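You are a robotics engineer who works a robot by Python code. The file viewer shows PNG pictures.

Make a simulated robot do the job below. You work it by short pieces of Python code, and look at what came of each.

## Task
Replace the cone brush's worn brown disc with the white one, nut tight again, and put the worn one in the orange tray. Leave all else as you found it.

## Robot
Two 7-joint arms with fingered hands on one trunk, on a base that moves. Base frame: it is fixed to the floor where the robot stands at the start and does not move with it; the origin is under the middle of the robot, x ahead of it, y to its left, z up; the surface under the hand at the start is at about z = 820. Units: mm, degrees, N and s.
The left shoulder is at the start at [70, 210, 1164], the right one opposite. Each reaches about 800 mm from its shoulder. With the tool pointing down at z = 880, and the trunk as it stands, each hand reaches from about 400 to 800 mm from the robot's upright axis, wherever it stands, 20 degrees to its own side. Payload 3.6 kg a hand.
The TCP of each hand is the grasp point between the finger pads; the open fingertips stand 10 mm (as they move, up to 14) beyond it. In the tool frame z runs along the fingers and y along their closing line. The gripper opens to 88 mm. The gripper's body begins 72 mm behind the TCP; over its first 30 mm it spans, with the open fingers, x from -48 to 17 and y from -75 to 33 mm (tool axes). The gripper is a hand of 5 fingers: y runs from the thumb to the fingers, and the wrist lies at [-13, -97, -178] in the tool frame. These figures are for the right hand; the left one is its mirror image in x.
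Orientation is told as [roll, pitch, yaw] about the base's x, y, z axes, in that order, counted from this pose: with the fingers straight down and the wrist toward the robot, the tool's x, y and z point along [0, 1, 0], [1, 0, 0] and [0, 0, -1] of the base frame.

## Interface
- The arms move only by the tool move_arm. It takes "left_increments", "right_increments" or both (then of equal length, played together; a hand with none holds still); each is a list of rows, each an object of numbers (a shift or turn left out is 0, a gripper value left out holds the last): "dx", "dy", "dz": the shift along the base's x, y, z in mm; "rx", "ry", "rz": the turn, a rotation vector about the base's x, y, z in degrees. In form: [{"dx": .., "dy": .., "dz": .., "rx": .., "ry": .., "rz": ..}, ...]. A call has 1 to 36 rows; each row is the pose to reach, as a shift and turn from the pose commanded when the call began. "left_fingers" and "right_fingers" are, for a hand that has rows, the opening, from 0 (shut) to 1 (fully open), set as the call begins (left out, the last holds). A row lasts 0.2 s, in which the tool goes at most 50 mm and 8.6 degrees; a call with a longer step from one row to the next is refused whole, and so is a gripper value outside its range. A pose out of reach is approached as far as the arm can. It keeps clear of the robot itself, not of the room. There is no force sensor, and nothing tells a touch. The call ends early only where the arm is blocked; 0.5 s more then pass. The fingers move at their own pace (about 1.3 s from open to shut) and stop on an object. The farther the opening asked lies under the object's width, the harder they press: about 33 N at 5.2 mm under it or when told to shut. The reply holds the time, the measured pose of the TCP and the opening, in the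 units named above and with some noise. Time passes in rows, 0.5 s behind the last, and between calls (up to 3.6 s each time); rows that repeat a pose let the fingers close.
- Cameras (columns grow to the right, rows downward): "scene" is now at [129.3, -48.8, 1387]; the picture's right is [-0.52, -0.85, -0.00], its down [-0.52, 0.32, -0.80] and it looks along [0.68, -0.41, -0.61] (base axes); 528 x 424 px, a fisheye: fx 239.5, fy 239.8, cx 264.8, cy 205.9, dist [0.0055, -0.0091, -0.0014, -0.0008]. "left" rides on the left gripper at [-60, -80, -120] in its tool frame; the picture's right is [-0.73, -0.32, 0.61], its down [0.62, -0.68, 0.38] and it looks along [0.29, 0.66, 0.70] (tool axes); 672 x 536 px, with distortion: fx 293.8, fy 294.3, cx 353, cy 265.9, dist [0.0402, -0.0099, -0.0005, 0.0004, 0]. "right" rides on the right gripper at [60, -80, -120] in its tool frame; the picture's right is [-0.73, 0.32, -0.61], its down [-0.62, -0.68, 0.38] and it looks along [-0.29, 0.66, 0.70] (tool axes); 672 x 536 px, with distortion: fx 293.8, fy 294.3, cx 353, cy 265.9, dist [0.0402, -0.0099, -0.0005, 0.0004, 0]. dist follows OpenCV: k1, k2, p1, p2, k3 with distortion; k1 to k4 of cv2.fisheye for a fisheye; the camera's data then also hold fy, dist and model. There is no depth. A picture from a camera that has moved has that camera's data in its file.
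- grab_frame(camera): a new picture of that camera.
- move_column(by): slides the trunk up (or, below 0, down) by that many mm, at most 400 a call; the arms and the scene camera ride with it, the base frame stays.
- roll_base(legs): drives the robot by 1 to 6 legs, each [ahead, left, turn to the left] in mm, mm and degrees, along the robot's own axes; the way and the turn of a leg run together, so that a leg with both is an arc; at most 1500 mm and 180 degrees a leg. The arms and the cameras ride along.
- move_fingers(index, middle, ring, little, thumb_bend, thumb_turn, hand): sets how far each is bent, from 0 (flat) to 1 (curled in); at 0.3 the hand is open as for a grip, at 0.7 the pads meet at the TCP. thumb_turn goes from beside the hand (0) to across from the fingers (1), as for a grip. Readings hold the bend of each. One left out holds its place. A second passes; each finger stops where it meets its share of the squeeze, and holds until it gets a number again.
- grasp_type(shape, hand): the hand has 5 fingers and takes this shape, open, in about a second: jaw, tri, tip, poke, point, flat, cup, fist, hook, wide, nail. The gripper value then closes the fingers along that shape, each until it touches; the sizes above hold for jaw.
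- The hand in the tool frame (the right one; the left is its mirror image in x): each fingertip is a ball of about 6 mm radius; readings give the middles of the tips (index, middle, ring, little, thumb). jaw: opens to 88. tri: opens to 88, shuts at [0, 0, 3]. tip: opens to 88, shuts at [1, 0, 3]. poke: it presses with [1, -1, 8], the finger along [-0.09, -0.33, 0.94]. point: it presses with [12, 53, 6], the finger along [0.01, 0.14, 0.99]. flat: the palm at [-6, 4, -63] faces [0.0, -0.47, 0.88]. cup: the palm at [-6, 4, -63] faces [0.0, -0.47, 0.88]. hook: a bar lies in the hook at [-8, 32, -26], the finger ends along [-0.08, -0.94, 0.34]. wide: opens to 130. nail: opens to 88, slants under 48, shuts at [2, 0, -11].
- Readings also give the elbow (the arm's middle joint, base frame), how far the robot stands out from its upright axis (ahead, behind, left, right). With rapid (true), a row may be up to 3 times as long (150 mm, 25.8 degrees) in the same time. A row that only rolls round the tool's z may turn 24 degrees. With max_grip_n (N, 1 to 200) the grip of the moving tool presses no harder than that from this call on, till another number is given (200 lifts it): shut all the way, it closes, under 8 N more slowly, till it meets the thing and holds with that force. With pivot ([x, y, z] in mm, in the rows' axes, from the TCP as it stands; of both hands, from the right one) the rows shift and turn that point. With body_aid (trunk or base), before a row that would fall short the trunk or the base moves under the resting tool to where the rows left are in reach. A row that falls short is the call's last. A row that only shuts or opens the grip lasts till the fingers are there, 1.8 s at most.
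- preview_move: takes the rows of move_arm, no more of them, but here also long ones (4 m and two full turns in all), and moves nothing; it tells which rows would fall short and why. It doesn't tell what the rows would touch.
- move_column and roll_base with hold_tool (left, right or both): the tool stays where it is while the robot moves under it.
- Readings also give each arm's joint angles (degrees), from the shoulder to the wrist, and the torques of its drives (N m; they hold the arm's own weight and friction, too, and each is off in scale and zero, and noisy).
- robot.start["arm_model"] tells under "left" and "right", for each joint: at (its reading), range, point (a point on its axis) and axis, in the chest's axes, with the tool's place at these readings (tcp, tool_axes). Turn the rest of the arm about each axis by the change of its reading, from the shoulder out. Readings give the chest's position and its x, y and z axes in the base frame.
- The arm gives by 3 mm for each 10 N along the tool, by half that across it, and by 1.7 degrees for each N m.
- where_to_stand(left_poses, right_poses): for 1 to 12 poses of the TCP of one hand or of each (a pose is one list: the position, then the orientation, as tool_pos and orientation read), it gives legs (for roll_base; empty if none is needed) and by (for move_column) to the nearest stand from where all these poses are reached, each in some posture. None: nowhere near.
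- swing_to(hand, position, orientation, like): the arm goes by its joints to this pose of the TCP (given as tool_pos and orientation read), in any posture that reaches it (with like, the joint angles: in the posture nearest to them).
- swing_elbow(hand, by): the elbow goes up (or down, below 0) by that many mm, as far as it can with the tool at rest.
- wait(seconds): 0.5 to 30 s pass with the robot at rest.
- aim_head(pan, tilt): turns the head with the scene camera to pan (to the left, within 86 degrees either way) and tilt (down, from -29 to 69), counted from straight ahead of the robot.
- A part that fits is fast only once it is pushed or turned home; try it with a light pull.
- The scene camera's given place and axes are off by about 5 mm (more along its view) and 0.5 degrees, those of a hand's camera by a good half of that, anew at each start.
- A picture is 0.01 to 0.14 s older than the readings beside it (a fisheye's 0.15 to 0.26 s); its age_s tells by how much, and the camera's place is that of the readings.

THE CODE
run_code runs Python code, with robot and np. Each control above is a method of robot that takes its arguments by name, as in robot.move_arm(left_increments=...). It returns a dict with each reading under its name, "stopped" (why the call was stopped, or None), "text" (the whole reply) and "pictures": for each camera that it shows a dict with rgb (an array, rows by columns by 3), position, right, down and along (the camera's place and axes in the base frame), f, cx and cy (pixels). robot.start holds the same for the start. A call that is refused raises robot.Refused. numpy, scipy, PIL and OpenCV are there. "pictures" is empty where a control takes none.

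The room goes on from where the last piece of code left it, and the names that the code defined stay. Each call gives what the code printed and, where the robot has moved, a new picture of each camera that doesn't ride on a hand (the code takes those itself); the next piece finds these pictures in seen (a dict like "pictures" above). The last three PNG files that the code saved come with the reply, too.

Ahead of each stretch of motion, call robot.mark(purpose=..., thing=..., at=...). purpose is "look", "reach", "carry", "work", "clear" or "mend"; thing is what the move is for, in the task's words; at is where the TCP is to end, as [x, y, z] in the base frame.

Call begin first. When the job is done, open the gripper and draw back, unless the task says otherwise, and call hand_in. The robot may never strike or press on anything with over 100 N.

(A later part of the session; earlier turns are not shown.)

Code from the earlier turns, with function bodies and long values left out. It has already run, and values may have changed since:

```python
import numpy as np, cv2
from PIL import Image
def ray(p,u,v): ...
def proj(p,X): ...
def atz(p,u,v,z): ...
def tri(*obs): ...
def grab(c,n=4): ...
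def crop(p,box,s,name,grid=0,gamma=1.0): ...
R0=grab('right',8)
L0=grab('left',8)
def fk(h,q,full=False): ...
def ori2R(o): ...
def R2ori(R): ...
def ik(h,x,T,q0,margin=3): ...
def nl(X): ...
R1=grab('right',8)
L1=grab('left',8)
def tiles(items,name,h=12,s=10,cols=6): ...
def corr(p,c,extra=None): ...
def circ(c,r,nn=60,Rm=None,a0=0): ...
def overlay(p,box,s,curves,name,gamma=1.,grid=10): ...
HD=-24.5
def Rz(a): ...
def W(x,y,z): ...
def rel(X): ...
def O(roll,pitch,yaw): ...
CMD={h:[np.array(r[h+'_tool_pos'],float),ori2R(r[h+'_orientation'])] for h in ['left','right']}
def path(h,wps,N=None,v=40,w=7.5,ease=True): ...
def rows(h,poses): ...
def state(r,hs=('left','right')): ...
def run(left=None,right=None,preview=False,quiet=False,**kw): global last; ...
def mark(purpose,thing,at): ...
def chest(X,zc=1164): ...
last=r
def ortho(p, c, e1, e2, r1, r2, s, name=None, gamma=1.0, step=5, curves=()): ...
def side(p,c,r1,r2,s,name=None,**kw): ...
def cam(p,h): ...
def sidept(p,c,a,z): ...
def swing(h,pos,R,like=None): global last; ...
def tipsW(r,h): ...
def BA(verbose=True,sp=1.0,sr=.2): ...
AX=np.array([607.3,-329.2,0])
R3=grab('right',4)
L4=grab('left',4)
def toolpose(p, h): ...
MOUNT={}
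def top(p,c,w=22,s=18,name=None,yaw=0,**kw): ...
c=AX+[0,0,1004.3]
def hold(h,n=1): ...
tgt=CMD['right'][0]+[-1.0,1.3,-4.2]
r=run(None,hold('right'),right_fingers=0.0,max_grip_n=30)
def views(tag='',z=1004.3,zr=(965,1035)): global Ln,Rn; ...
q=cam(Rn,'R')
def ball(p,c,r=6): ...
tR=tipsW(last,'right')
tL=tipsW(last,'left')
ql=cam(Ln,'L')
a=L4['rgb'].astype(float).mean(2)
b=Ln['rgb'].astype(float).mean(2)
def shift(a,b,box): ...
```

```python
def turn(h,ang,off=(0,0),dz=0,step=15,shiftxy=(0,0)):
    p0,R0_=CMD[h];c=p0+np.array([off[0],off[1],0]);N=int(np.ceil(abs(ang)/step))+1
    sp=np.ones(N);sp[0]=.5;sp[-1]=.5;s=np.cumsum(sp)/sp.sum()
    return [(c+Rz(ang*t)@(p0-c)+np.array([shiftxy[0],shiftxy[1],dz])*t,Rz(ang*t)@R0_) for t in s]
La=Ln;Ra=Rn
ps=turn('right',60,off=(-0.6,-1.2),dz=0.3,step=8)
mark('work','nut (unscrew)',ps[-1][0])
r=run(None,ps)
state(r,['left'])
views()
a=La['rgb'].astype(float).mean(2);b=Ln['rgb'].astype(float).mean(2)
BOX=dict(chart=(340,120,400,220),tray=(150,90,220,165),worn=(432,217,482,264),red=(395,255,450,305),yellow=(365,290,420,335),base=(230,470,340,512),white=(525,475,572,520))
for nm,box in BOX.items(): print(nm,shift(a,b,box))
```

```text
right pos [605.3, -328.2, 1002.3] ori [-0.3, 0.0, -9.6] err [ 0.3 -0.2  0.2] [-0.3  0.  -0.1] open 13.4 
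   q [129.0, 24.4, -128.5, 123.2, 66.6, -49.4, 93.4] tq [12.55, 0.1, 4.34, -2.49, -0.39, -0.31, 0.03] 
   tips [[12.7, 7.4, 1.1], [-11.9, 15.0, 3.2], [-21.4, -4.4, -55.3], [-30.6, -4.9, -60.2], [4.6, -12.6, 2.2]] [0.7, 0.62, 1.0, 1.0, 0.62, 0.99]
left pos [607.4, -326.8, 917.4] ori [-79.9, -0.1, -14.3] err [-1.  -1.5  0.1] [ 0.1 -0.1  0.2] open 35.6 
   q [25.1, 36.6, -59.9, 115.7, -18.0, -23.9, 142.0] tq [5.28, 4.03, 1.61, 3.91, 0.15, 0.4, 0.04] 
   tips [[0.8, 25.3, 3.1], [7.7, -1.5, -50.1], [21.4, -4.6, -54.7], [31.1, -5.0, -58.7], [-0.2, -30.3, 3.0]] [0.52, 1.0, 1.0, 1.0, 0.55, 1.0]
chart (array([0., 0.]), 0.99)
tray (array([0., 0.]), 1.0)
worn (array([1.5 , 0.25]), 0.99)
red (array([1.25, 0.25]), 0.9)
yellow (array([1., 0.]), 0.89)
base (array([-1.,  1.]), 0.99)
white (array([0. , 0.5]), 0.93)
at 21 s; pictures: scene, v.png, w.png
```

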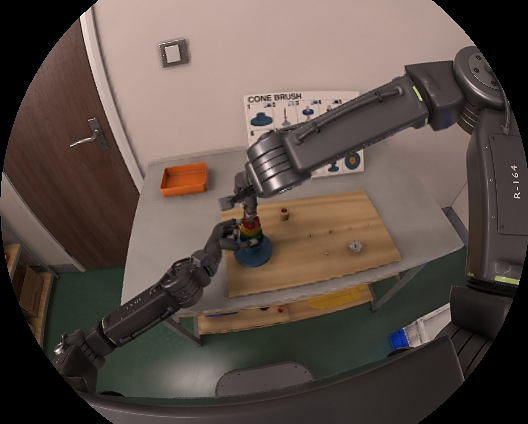

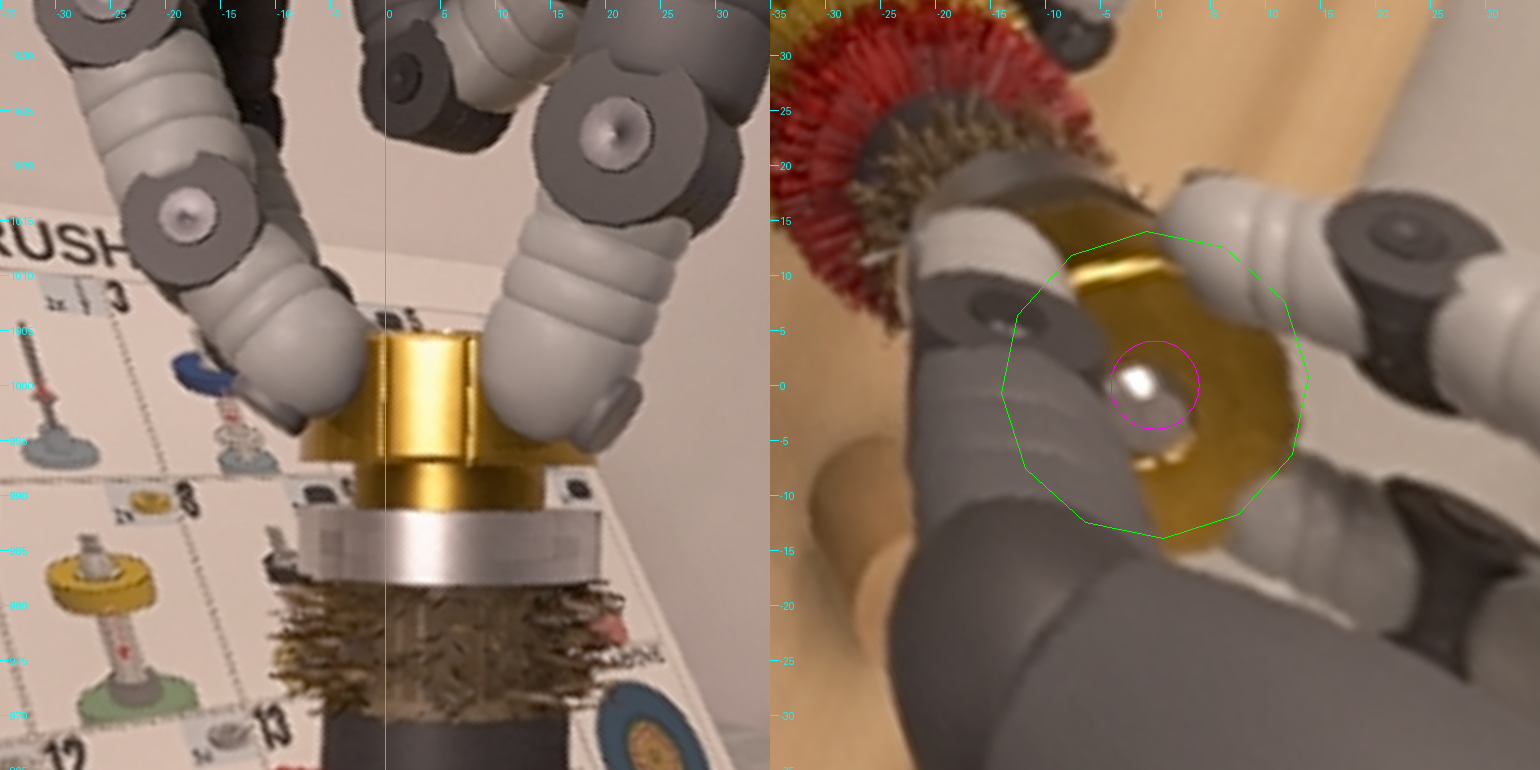

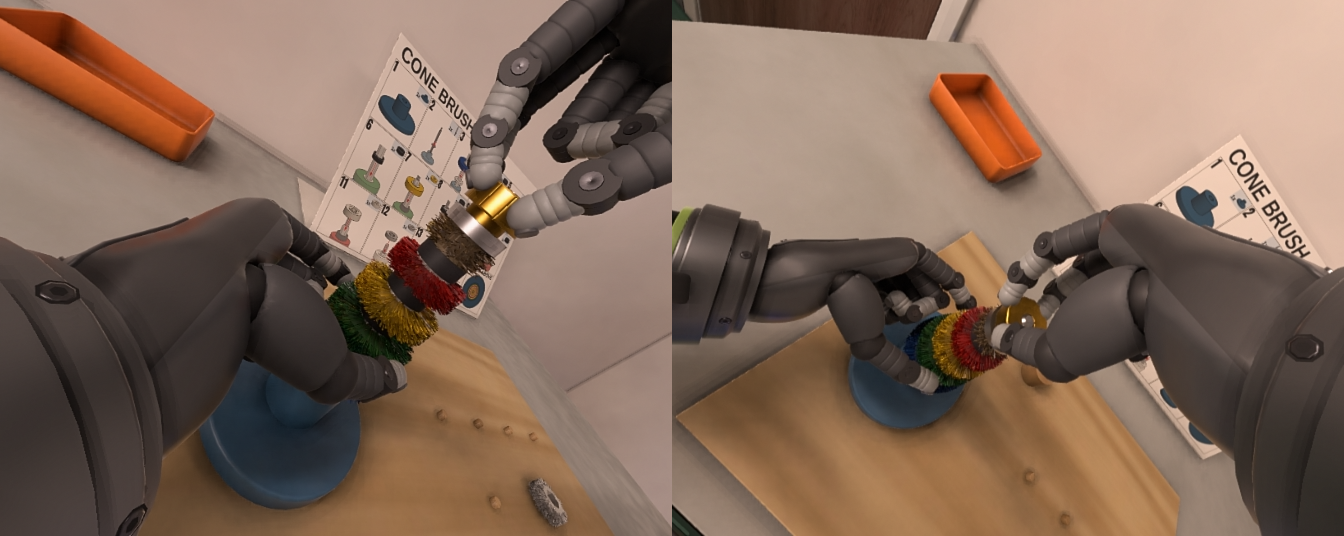

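```python
LREF=cam(L4,'L')   # the left hand stands still: one fixed pose for its camera
def Lfix(p): q=dict(LREF);q['rgb']=p['rgb'];return q
def circ3(t):
    t=np.array(t)[[0,1,4],:2];A=2*(t[1:]-t[0]);b=(t[1:]**2).sum(1)-(t[0]**2).sum();c=np.linalg.solve(A,b);return c.round(1),round(float(np.linalg.norm(t[0]-c)),1)
def views(tag='',z=1004.3,zr=(965,1035),cv=None):
    global Rn,Ln
    Rn=grab('right',3);Ln=grab('left',3)
    a=side(Lfix(Ln),AX,(-33,37),zr,11,gamma=.8,curves=[np.array([AX+[0,0,880],AX+[0,0,1060]])+sidept(LREF,AX,2,0)-AX])
    c=np.array([*last['right_tool_pos'][:2],z])
    b=top(cam(Rn,'R'),c,w=35,s=11,curves=[circ(c,14),circ(c,4)],gamma=.8)
    o=Image.new('RGB',(a.width+b.width,max(a.height,b.height)));o.paste(a,(0,0));o.paste(b,(a.width,0));o.save('v%s.png'%tag)
    o=Image.new('RGB',(1344,536));o.paste(Image.fromarray(Ln['rgb']),(0,0));o.paste(Image.fromarray(Rn['rgb']),(672,0));o.save('w%s.png'%tag)
ps=turn('right',110,off=(0.4,-0.8),dz=0.7,step=14,shiftxy=(1.1,-2.0))
mark('work','nut (unscrew)',ps[-1][0])
r=run(None,ps,max_grip_n=18)
print(circ3(r['right_fingertips']))
views()
b=Ln['rgb'].astype(float).mean(2);a=L4['rgb'].astype(float).mean(2)
for nm,box in BOX.items(): print(nm,shift(a,b,box))
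```

```text
right pos [604.1, -332.1, 1004.7] ori [0.0, -0.2, 100.3] err [-1.7 -0.7  1.9] [ 0.2  0.  -0.2] open 10.9 
   q [98.2, 29.8, -99.0, 86.5, 133.2, -74.0, -75.8] tq [15.13, -0.43, 6.33, -1.32, 0.34, 0.33, -0.09] 
   tips [[6.4, 7.7, 1.8], [-8.3, 14.2, 3.6], [-21.4, -4.4, -55.3], [-30.6, -4.9, -60.2], [7.5, -9.6, 0.7]] [0.69, 0.62, 1.0, 1.0, 0.65, 0.98]
(array([-6.6, -1.8]), 16.1)
chart (array([0.5 , 0.25]), 0.98)
tray (array([0.25, 0.  ]), 1.0)
worn (array([-0.25, -1.75]), 0.98)
red (array([ 0.75, -1.  ]), 0.9)
yellow (array([1.75, 0.  ]), 0.87)
base (array([-1. ,  5.5]), 0.96)
white (array([1.  , 2.75]), 0.91)
at 23 s; pictures: scene, v.png, w.png
```

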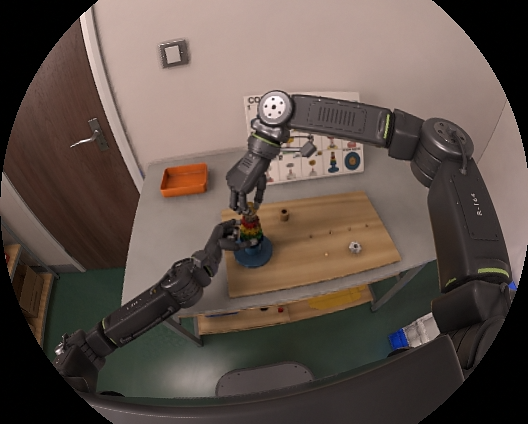

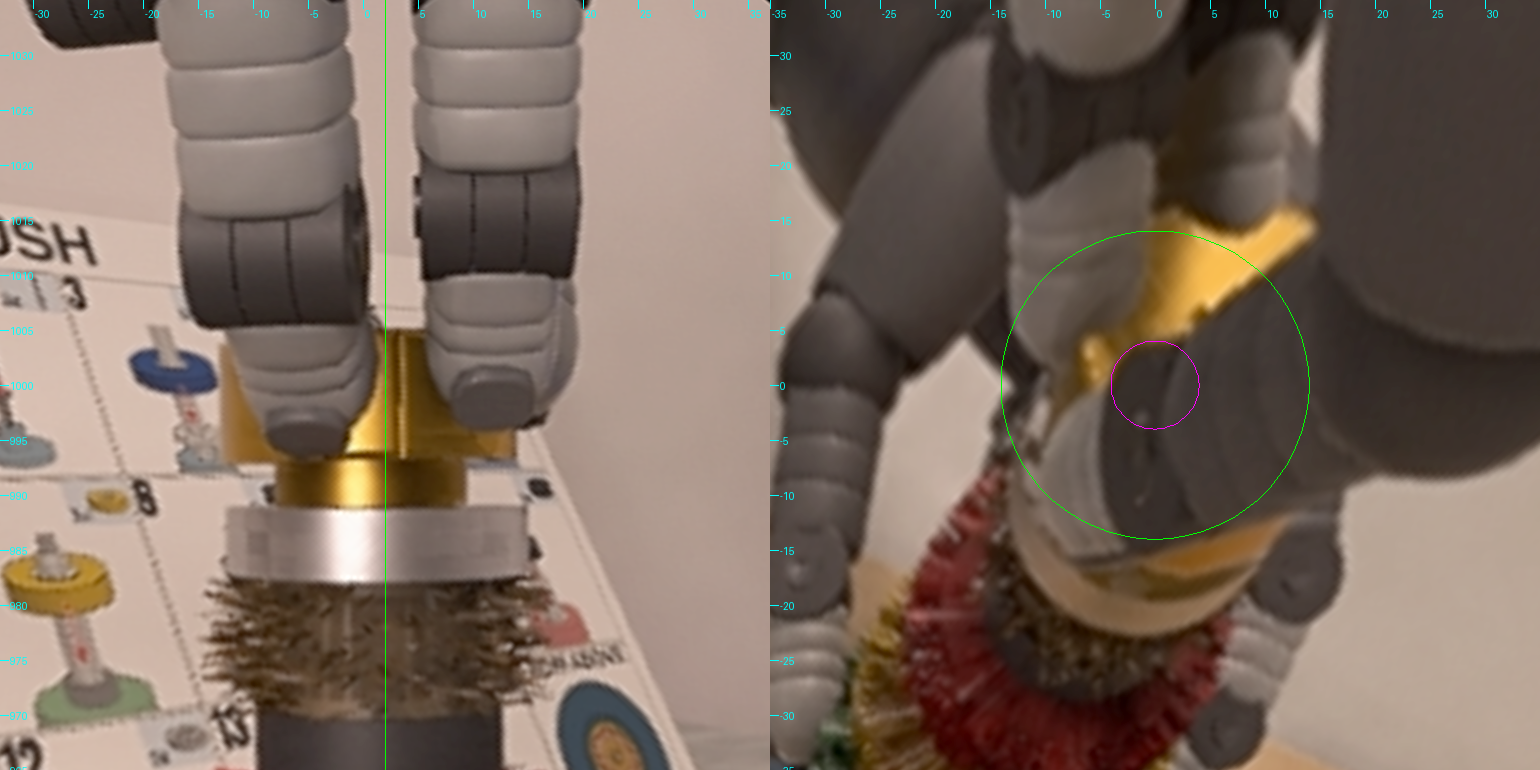

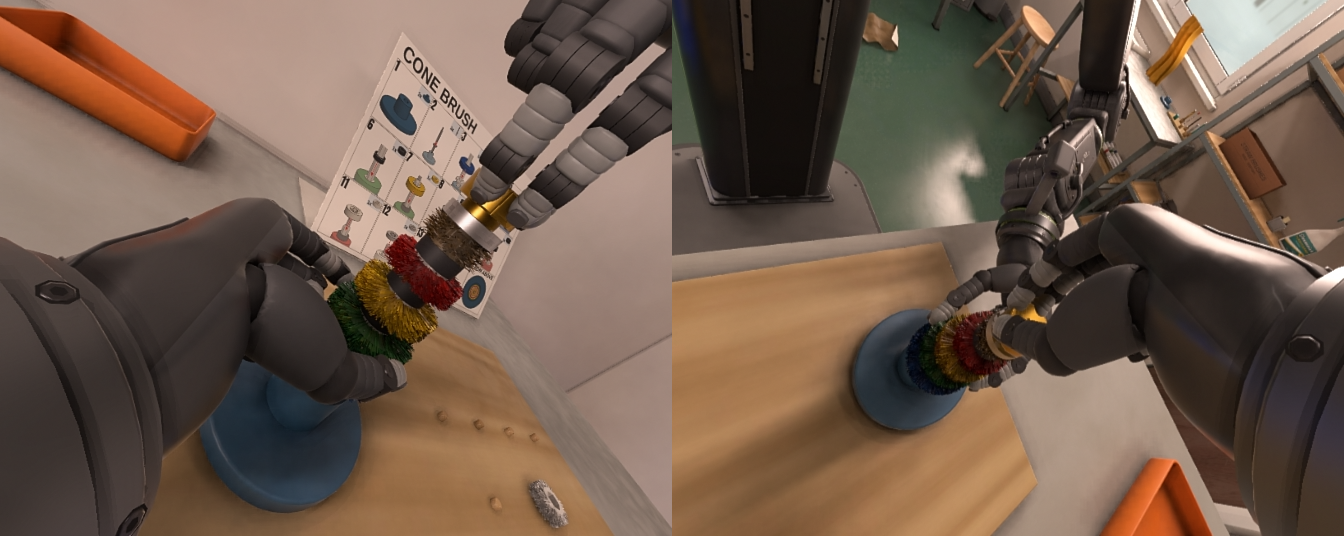

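```python
Lb=Ln;Rb=Rn
ims=[side(Lfix(p),AX,(-18,22),(975,1010),18,gamma=.9) for p in (L4,La,Lb)]
ims.append(Image.open('v.png').crop((0,0,1,1)))
o=Image.new('RGB',(1440,1260))
for i,im in enumerate(ims[:3]): o.paste(im,((i%2)*720,(i//2)*630))
o.save('a.png')
ims=[side(Lfix(p),AX,(-35,35),(900,1010),7,gamma=.7) for p in (L4,La,Lb)]
o=Image.new('RGB',(1470,770))
for i,im in enumerate(ims): o.paste(im,(i*490,0))
o.save('b.png')
state(last,['left'])
```

```text
left pos [610.0, -325.9, 916.8] ori [-79.8, 0.1, -14.3] err [ 1.6 -0.6 -0.5] [0.2 0.  0.2] open 35.7 
   q [24.8, 36.5, -59.8, 115.3, -18.2, -23.7, 142.2] tq [4.01, 3.3, 0.56, 4.89, 0.11, 1.17, -0.02] 
   tips [[1.0, 26.2, 2.8], [7.7, -1.5, -50.1], [21.4, -4.6, -54.7], [31.1, -5.0, -58.7], [-0.2, -30.3, 3.0]] [0.52, 1.0, 1.0, 1.0, 0.55, 1.0]
at 23 s; pictures: a.png, b.png
```

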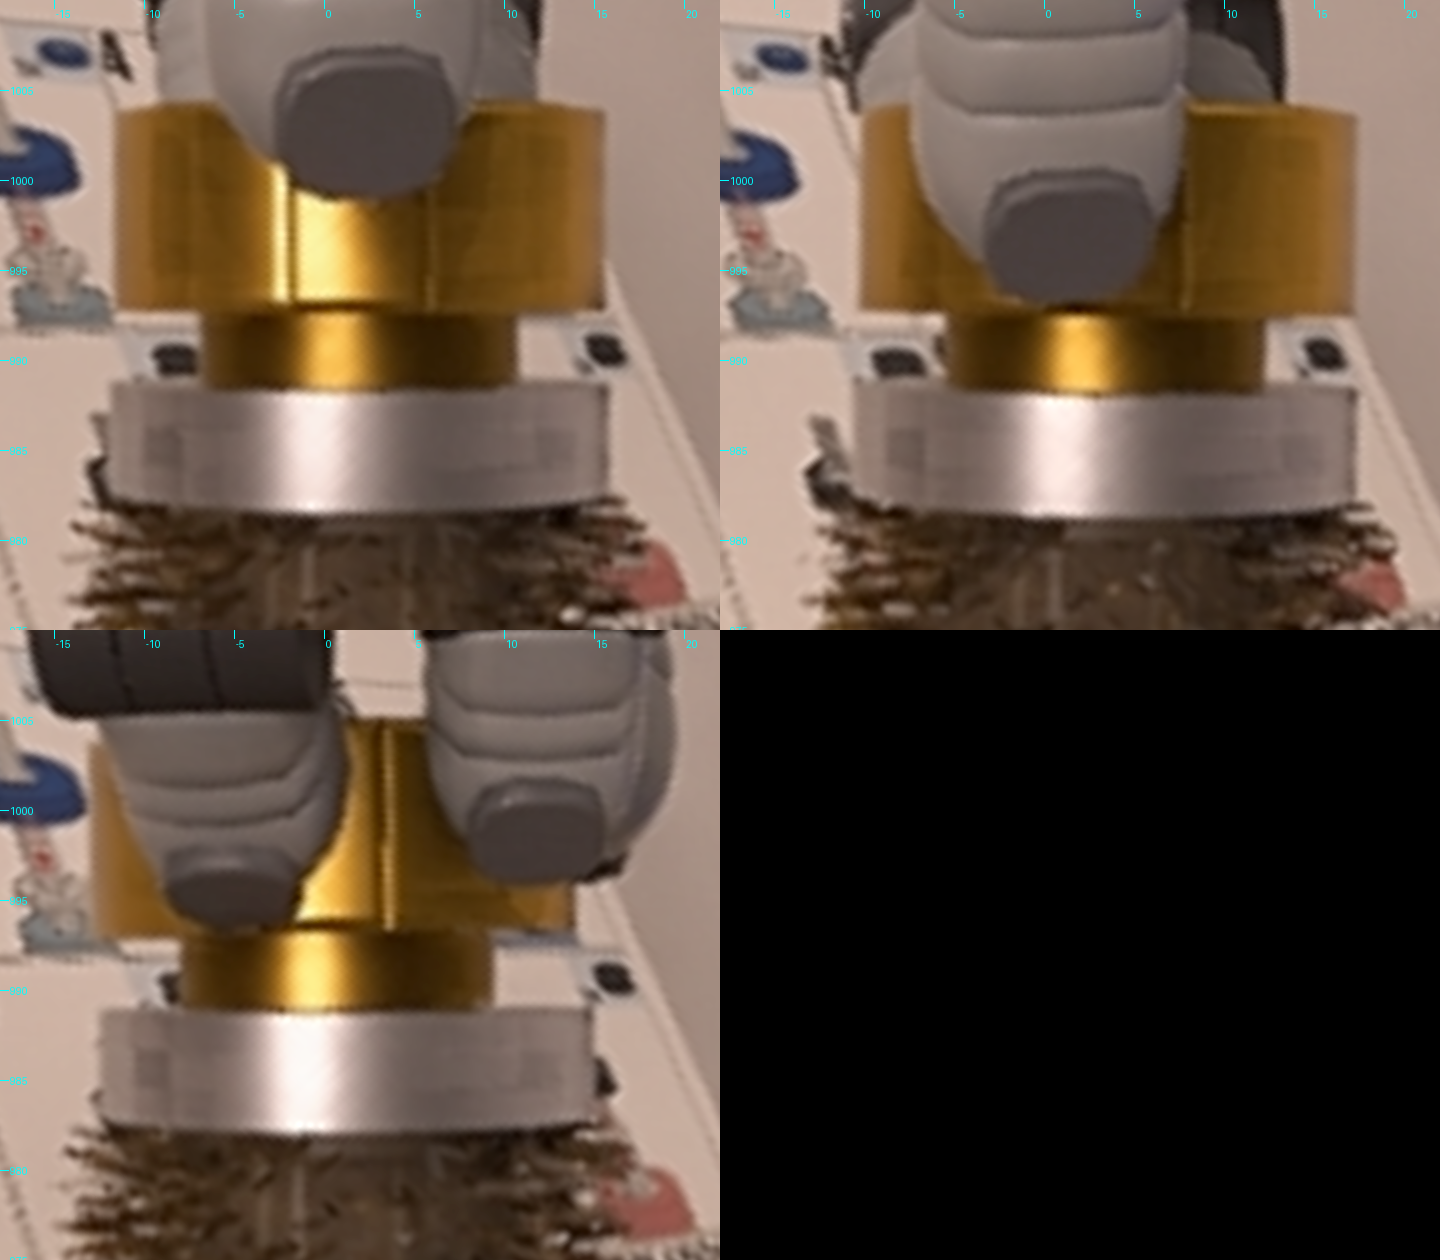

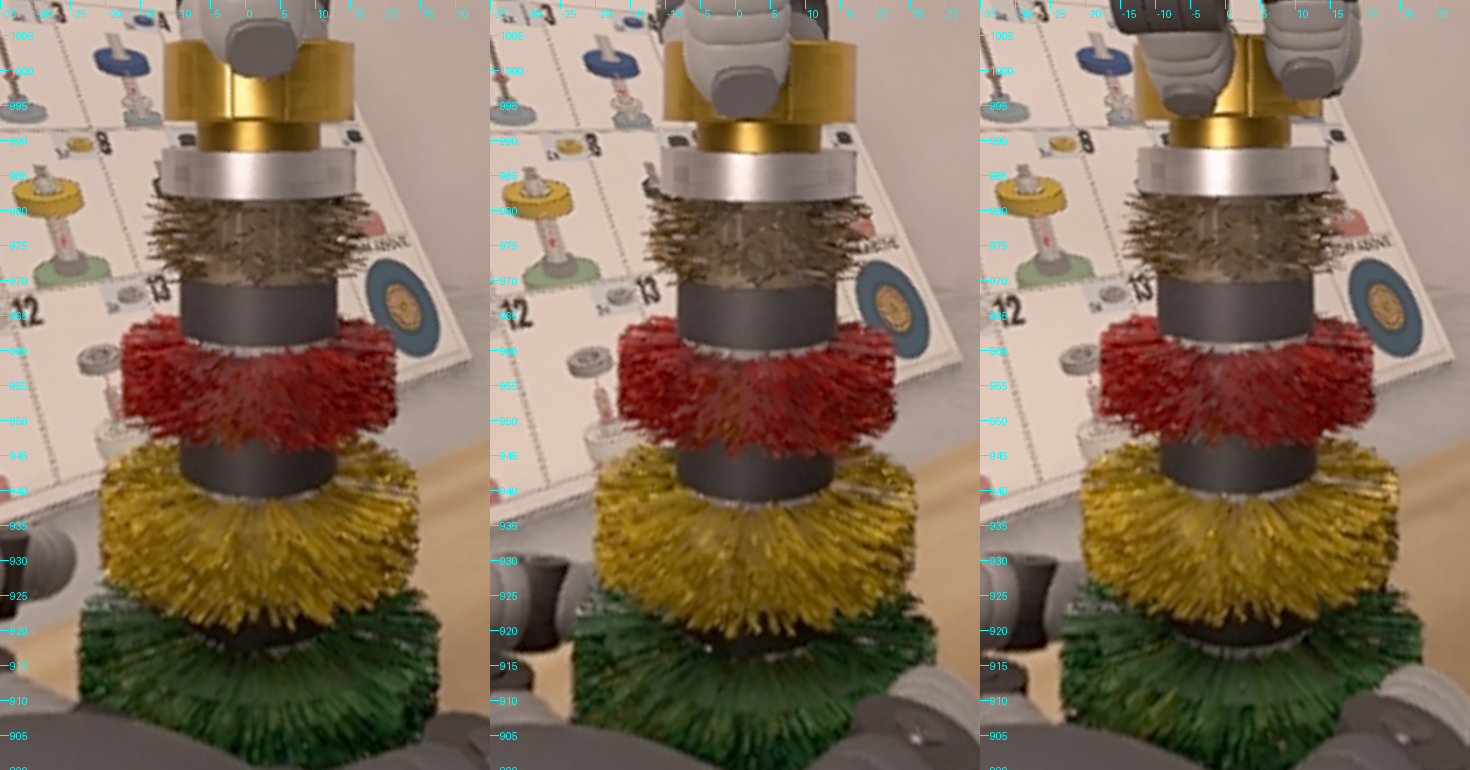

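```python
p0,R0_=CMD['right']
c=np.array([607.0,-329.8,1001.8])
mark('reach','nut (grip anew for the next stroke)',c)
ps=[(p0+(c-p0)*.5,R0_),(c,R0_)]
sp=np.ones(10);sp[0]=.4;sp[-1]=.4;s=np.cumsum(sp)/sp.sum()
ps+=[(c,Rz(-170*t)@R0_) for t in s]
r=run(None,ps,right_fingers=0.5)
state(r,['left'])
views()
b=Ln['rgb'].astype(float).mean(2);a=L4['rgb'].astype(float).mean(2)
for nm,box in BOX.items(): print(nm,shift(a,b,box))
Lc=Ln;Rc=Rn
ims=[side(Lfix(p),AX,(-18,22),(965,1010),18,gamma=.9) for p in (L4,Lc)]
o=Image.new('RGB',(1440,810))
for i,im in enumerate(ims): o.paste(im,(i*720,0))
o.save('a.png')
```

```text
right pos [606.2, -330.7, 1002.6] ori [-0.1, 0.0, -69.4] err [-0.8 -0.9  0.8] [-0.   0.1  0.1] open 44.2 
   q [129.8, 4.3, -127.8, 108.4, 94.8, -76.4, 136.6] tq [11.59, 1.74, 3.51, -2.62, -0.25, -0.45, 0.04] 
   tips [[7.9, 27.7, 3.1], [-7.2, 28.1, 2.5], [-20.8, -6.7, -46.3], [-30.1, -7.2, -51.5], [0.3, -29.2, 2.3]] [0.5, 0.5, 0.95, 0.97, 0.5, 1.0]
left pos [608.4, -326.1, 916.2] ori [-80.0, 0.0, -14.4] err [-0.  -0.8 -1.1] [0.  0.  0.1] open 35.5 
   q [25.2, 36.7, -60.0, 115.8, -17.8, -24.0, 142.1] tq [5.17, 4.93, 2.13, 3.93, -0.09, 0.36, 0.06] 
   tips [[0.6, 24.9, 2.3], [7.7, -1.5, -50.1], [21.4, -4.6, -54.7], [31.1, -5.0, -58.7], [0.9, -30.5, 1.7]] [0.52, 1.0, 1.0, 1.0, 0.55, 1.0]
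chart (array([-0.25,  0.  ]), 0.99)
tray (array([-0.25, -0.25]), 1.0)
worn (array([1.  , 2.25]), 0.98)
red (array([0.75, 2.75]), 0.91)
yellow (array([0.5, 3. ]), 0.89)
base (array([-0.5 ,  1.75]), 0.97)
white (array([-1.,  0.]), 0.92)
at 26 s; pictures: scene, v.png, w.png, a.png
```

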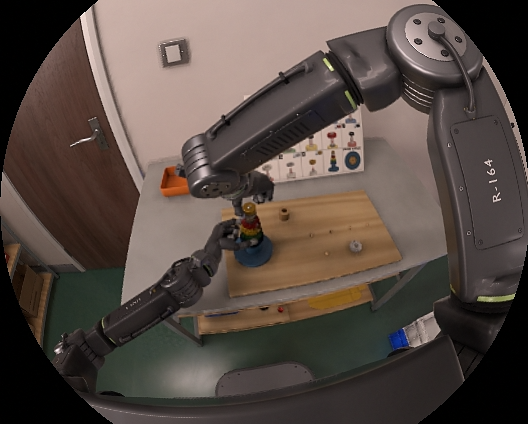

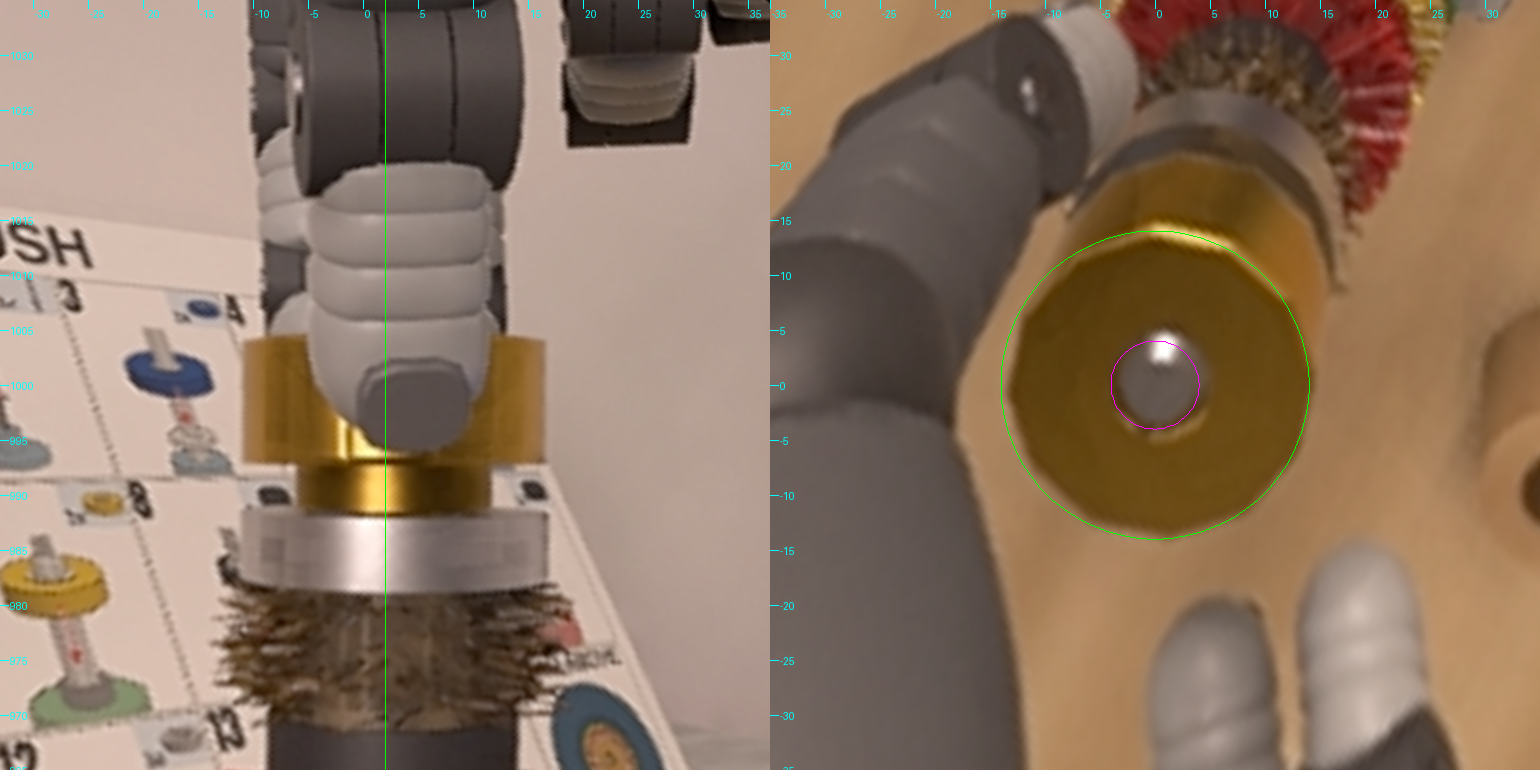

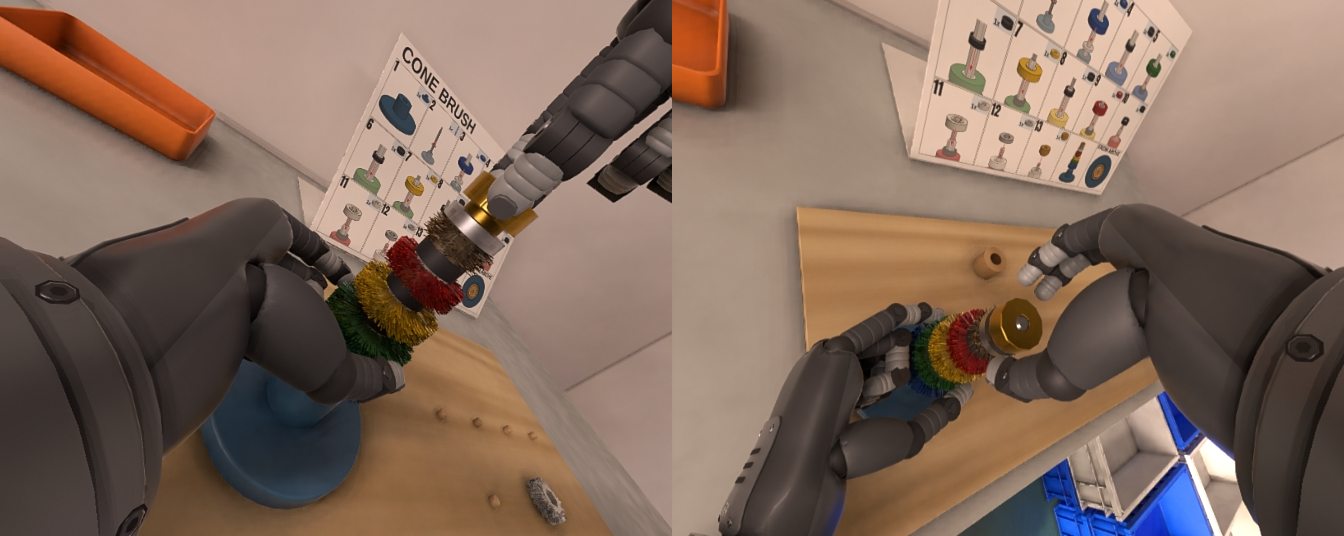

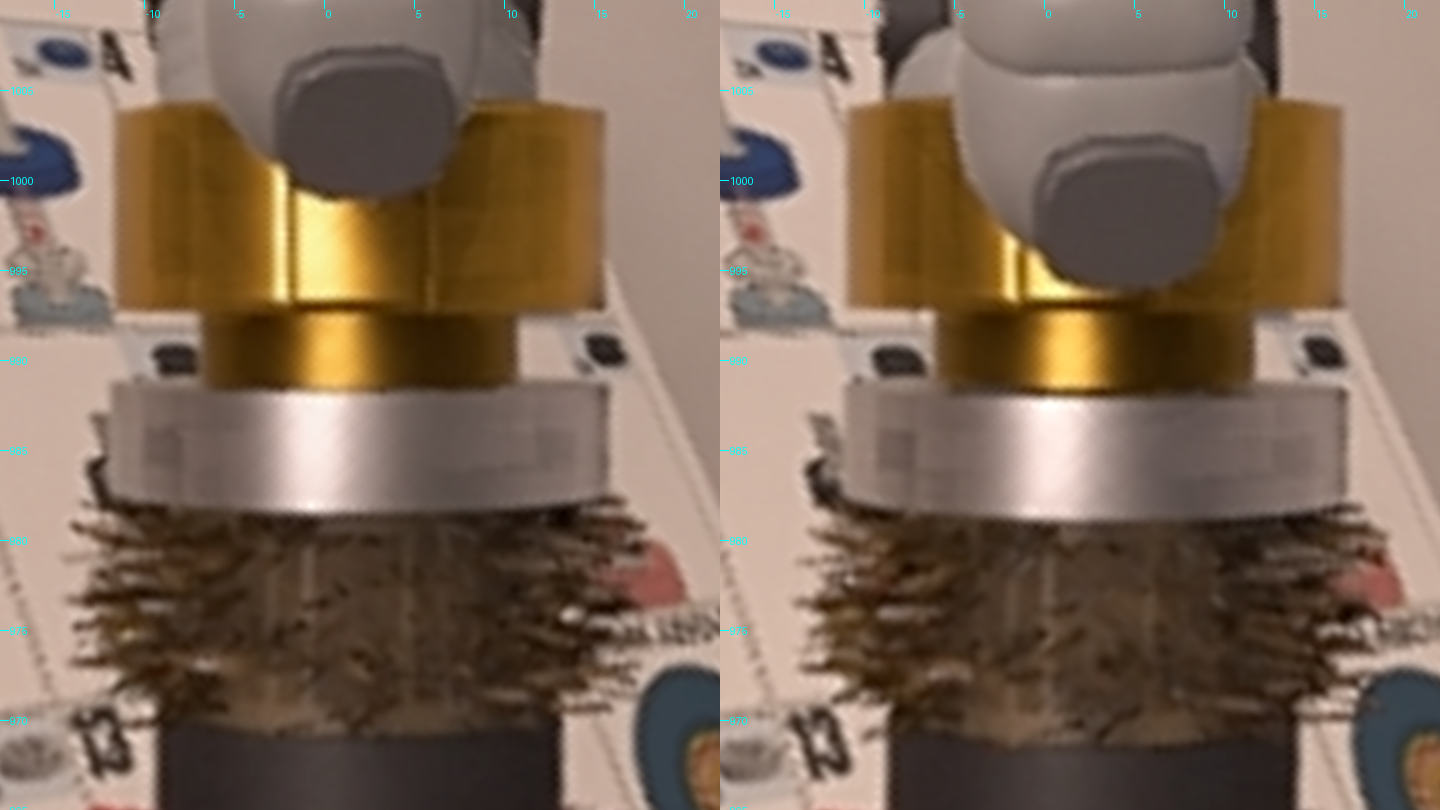

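```python
def strip(ps,name,r1=(-20,24),r2=(975,1020),s=11,cols=3):
    ims=[side(Lfix(p),AX,r1,r2,s,gamma=.9) for p in ps]
    w,h=ims[0].size;o=Image.new('RGB',(w*cols,h*((len(ims)-1)//cols+1)))
    for i,im in enumerate(ims): o.paste(im,((i%cols)*w,(i//cols)*h))
    o.save(name)
def rep(r): print(r['t'],r['right_orientation'],'err',(np.array(r['right_tool_pos'])-CMD['right'][0]).round(1),r['right_opening'],np.array(r['right_fingertips'])[[0,1,4]].tolist(),circ3(r['right_fingertips']),r['right_joint torques'][4:],r['left_joint torques'][4:])
mark('work','nut (unscrew)',CMD['right'][0]+[2,-1.5,0.5])
r=run(None,hold('right'),right_fingers=0.0,max_grip_n=12,quiet=True);rep(r)
seq=[grab('left',2)]
for ang in [20,20,20]:
    r=run(None,turn('right',ang,dz=0.07,step=10,shiftxy=(.25,-.25)),quiet=True);rep(r);seq.append(grab('left',2))
strip(seq,'a.png',cols=2,s=16)
```

```text
27.9 [-0.4, 0.0, -69.4] err [-0.9 -0.9  0.5] 19.6 [[7.9, 14.1, 2.9], [-7.3, 14.7, 3.7], [0.2, -17.9, 1.7]] (array([-0.3, -0.9]), 17.1) [-0.34, -0.49, 0.04] [-0.02, 0.22, 0.02]
29.8 [-0.2, 0.1, -49.9] err [-1.   0.2 -0.1] 18.1 [[6.6, 13.0, 2.8], [-8.2, 14.2, 2.9], [1.2, -19.0, 1.9]] (array([-2.1, -2. ]), 17.3) [-0.31, -0.42, -0.07] [-0.12, 0.25, 0.0]
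31.0 [-0.2, -0.1, -29.2] err [ 0.6 -1.   0.2] 17.9 [[6.6, 13.0, 2.8], [-8.2, 14.2, 2.9], [-1.1, -19.8, 2.8]] (array([-2.1, -2.3]), 17.6) [-0.14, -0.38, -0.08] [-0.06, 0.4, -0.05]
32.2 [-0.1, 0.2, -9.3] err [ 0.2 -0.8  0.4] 18.0 [[6.6, 13.0, 2.8], [-8.2, 14.2, 2.9], [-0.4, -18.8, 1.9]] (array([-2. , -1.8]), 17.1) [-0.26, -0.41, -0.1] [-0.08, 0.32, -0.04]
at 32 s; pictures: scene, a.png
```

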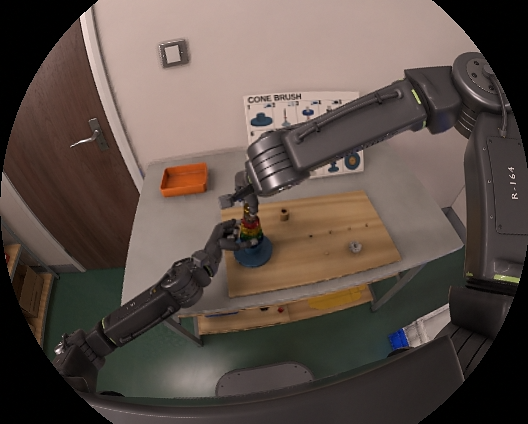

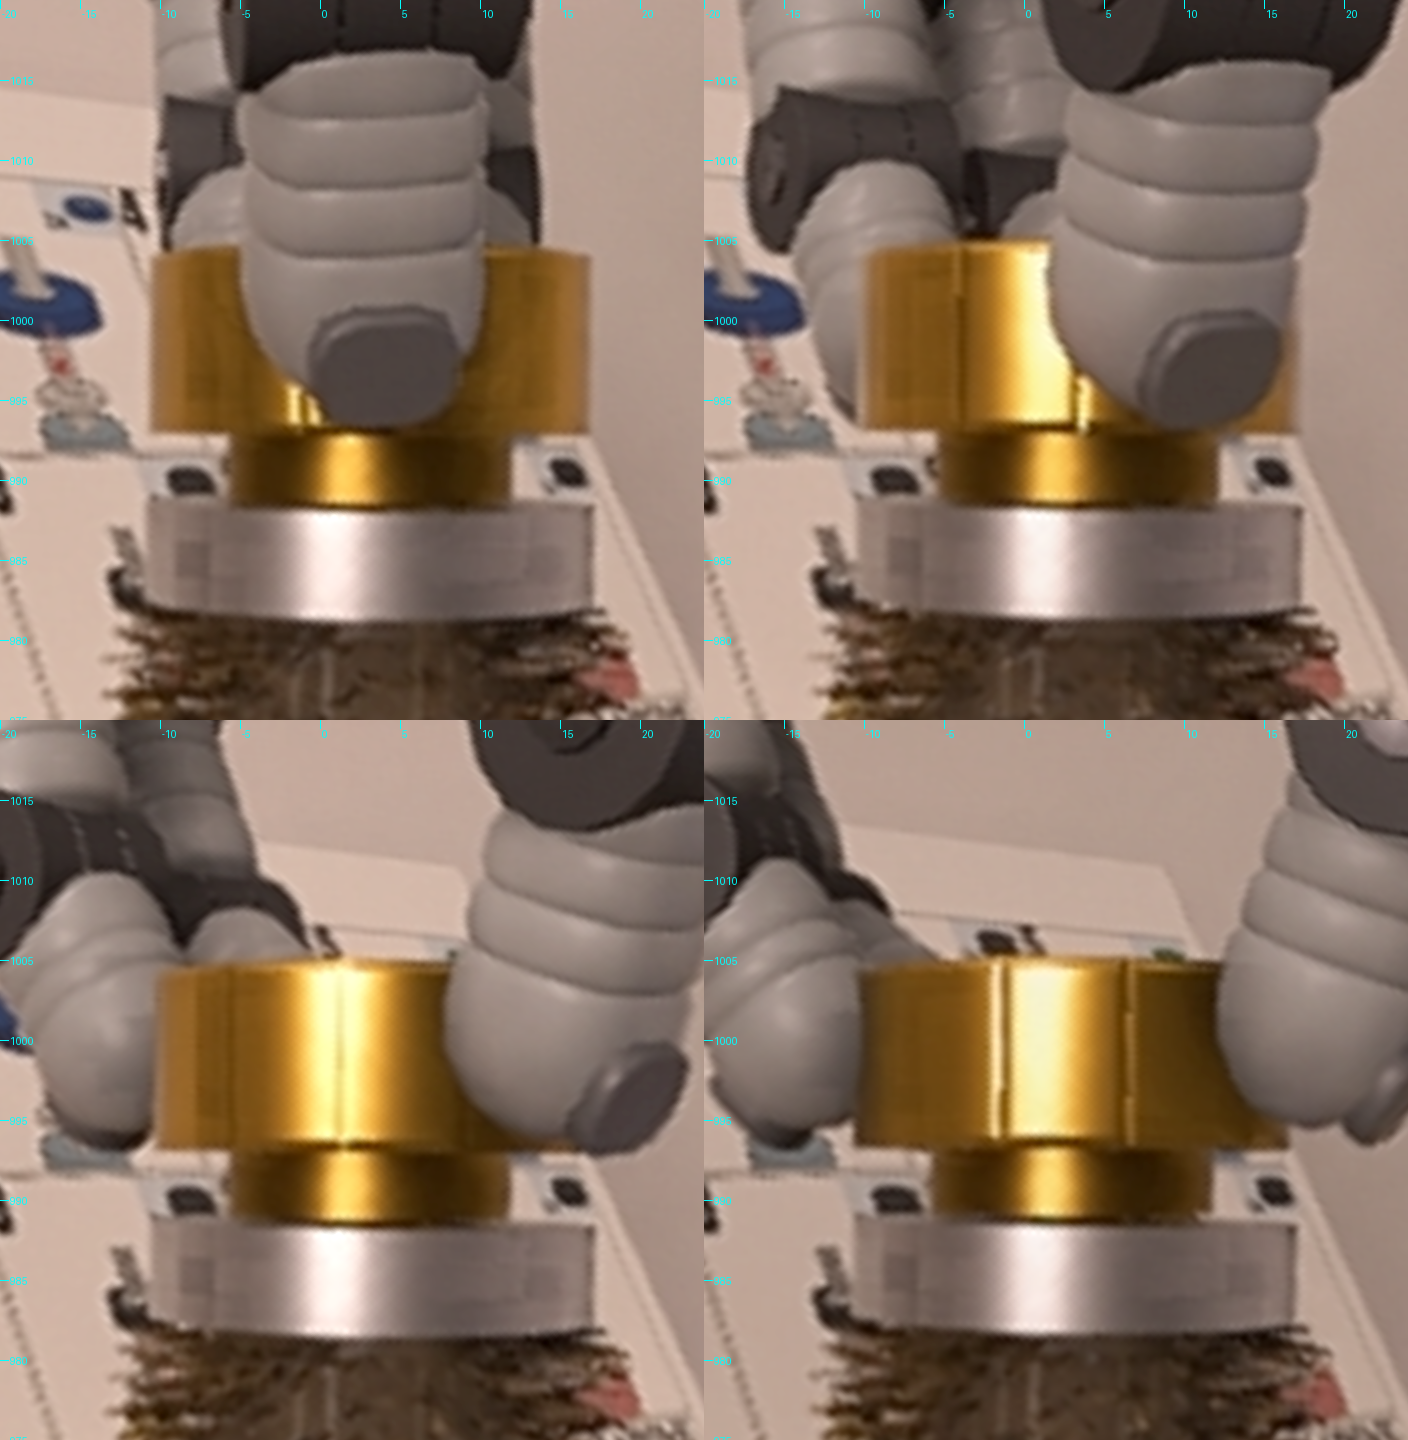

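```python
ps=turn('right',115,dz=0.6,step=16,shiftxy=(0.8,-1.4))
mark('work','nut (unscrew)',ps[-1][0])
r=run(None,ps,quiet=True);rep(r);print(CMD['right'][0],r['right_joint angles'])
views()
```

```text
34.4 [-0.2, -0.4, 105.3] err [-0.4 -0.6  1.5] 18.1 [[7.7, 14.2, 2.8], [-6.7, 14.9, 3.4], [-0.3, -18.4, 1.9]] (array([-0.3, -1.1]), 17.3) [-0.27, 0.2, -0.16] [0.1, 0.84, -0.14]
[ 608.55 -331.95 1002.61] [99.2, 27.6, -100.7, 83.2, 135.9, -76.7, -81.7]
at 34 s; pictures: scene, v.png, w.png
```

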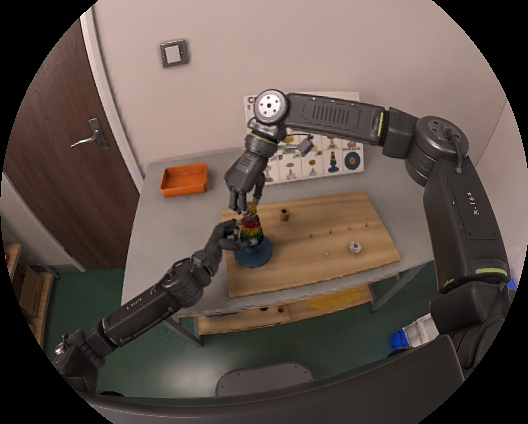

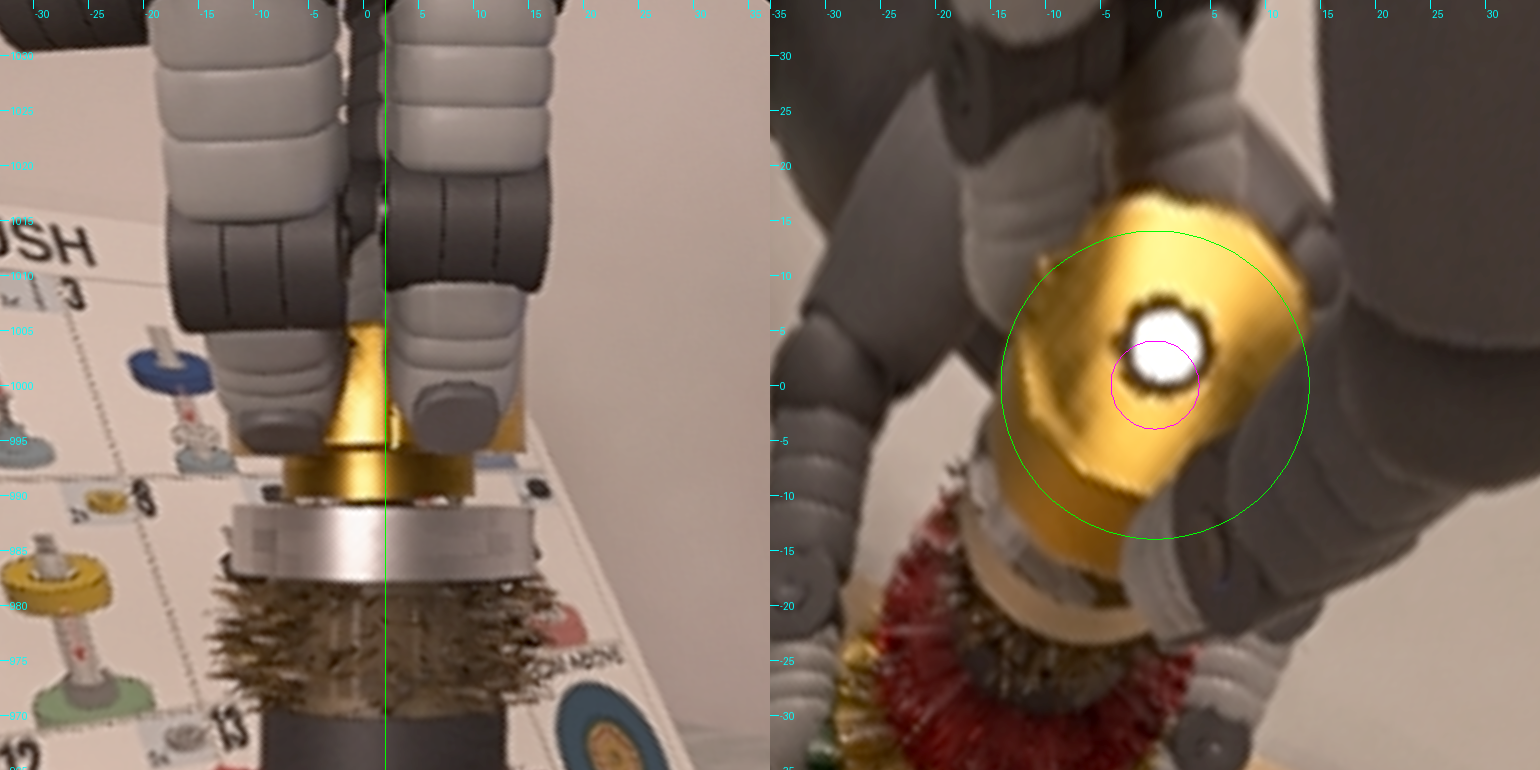

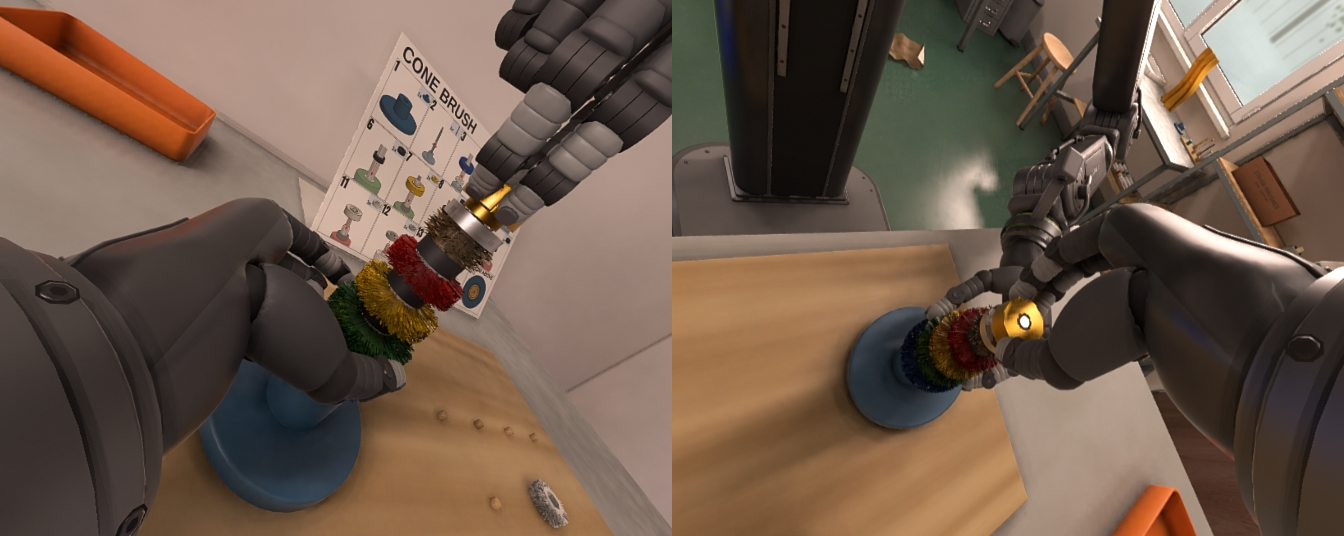

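```python
Y0,Y1=-50,130
def cen(y):   # commanded centre that keeps the grip on the shaft's axis, by yaw
    t=(y+45)/175;return np.array([607.0+0.4*t,-329.6-2.0*t,0])
def yawof(h): return R2ori(CMD[h][1])[2]-HD
def sweep(y0,y1,z0,z1,step=20,zs=1):
    N=int(np.ceil(abs(y1-y0)/step))+1;sp=np.ones(N);sp[0]=.5;sp[-1]=.5;s=np.cumsum(sp)/sp.sum()
    return [(cen(y0+(y1-y0)*t)+[0,0,z0+(z1-z0)*t**zs],O(0,0,y0+(y1-y0)*t)) for t in s]
ZN=1002.6   # TCP height for the nut as it stands
def cycle_off(bias=1.0):
    global ZN
    mark('reach','nut (grip anew for the next stroke)',cen(Y0)+[0,0,ZN])
    r=run(None,hold('right')+sweep(yawof('right'),Y0,CMD['right'][0][2],ZN,step=22),right_fingers=0.46,quiet=True)
    p1=grab('left',2)
    mark('work','nut (unscrew)',cen(Y1)+[0,0,ZN+.6+bias])
    r=run(None,hold('right')+sweep(Y0,Y1,ZN,ZN+.6+bias,step=18,zs=2),right_fingers=0,max_grip_n=12,quiet=True);rep(r)
    ZN+=.625
    return p1,grab('left',2)
seq=list(cycle_off(0.5))
strip(seq,'a.png',cols=2,s=16)
```

```text
42.0 [-0.1, -0.2, 105.6] err [-1.9  0.6  0.2] 19.4 [[8.3, 14.2, 2.6], [-8.2, 16.3, 2.3], [-0.1, -15.8, 1.6]] (array([-1.8,  0.8]), 16.7) [0.31, 0.21, -0.1] [0.04, 1.27, 0.09]
at 42 s; pictures: scene, a.png
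```

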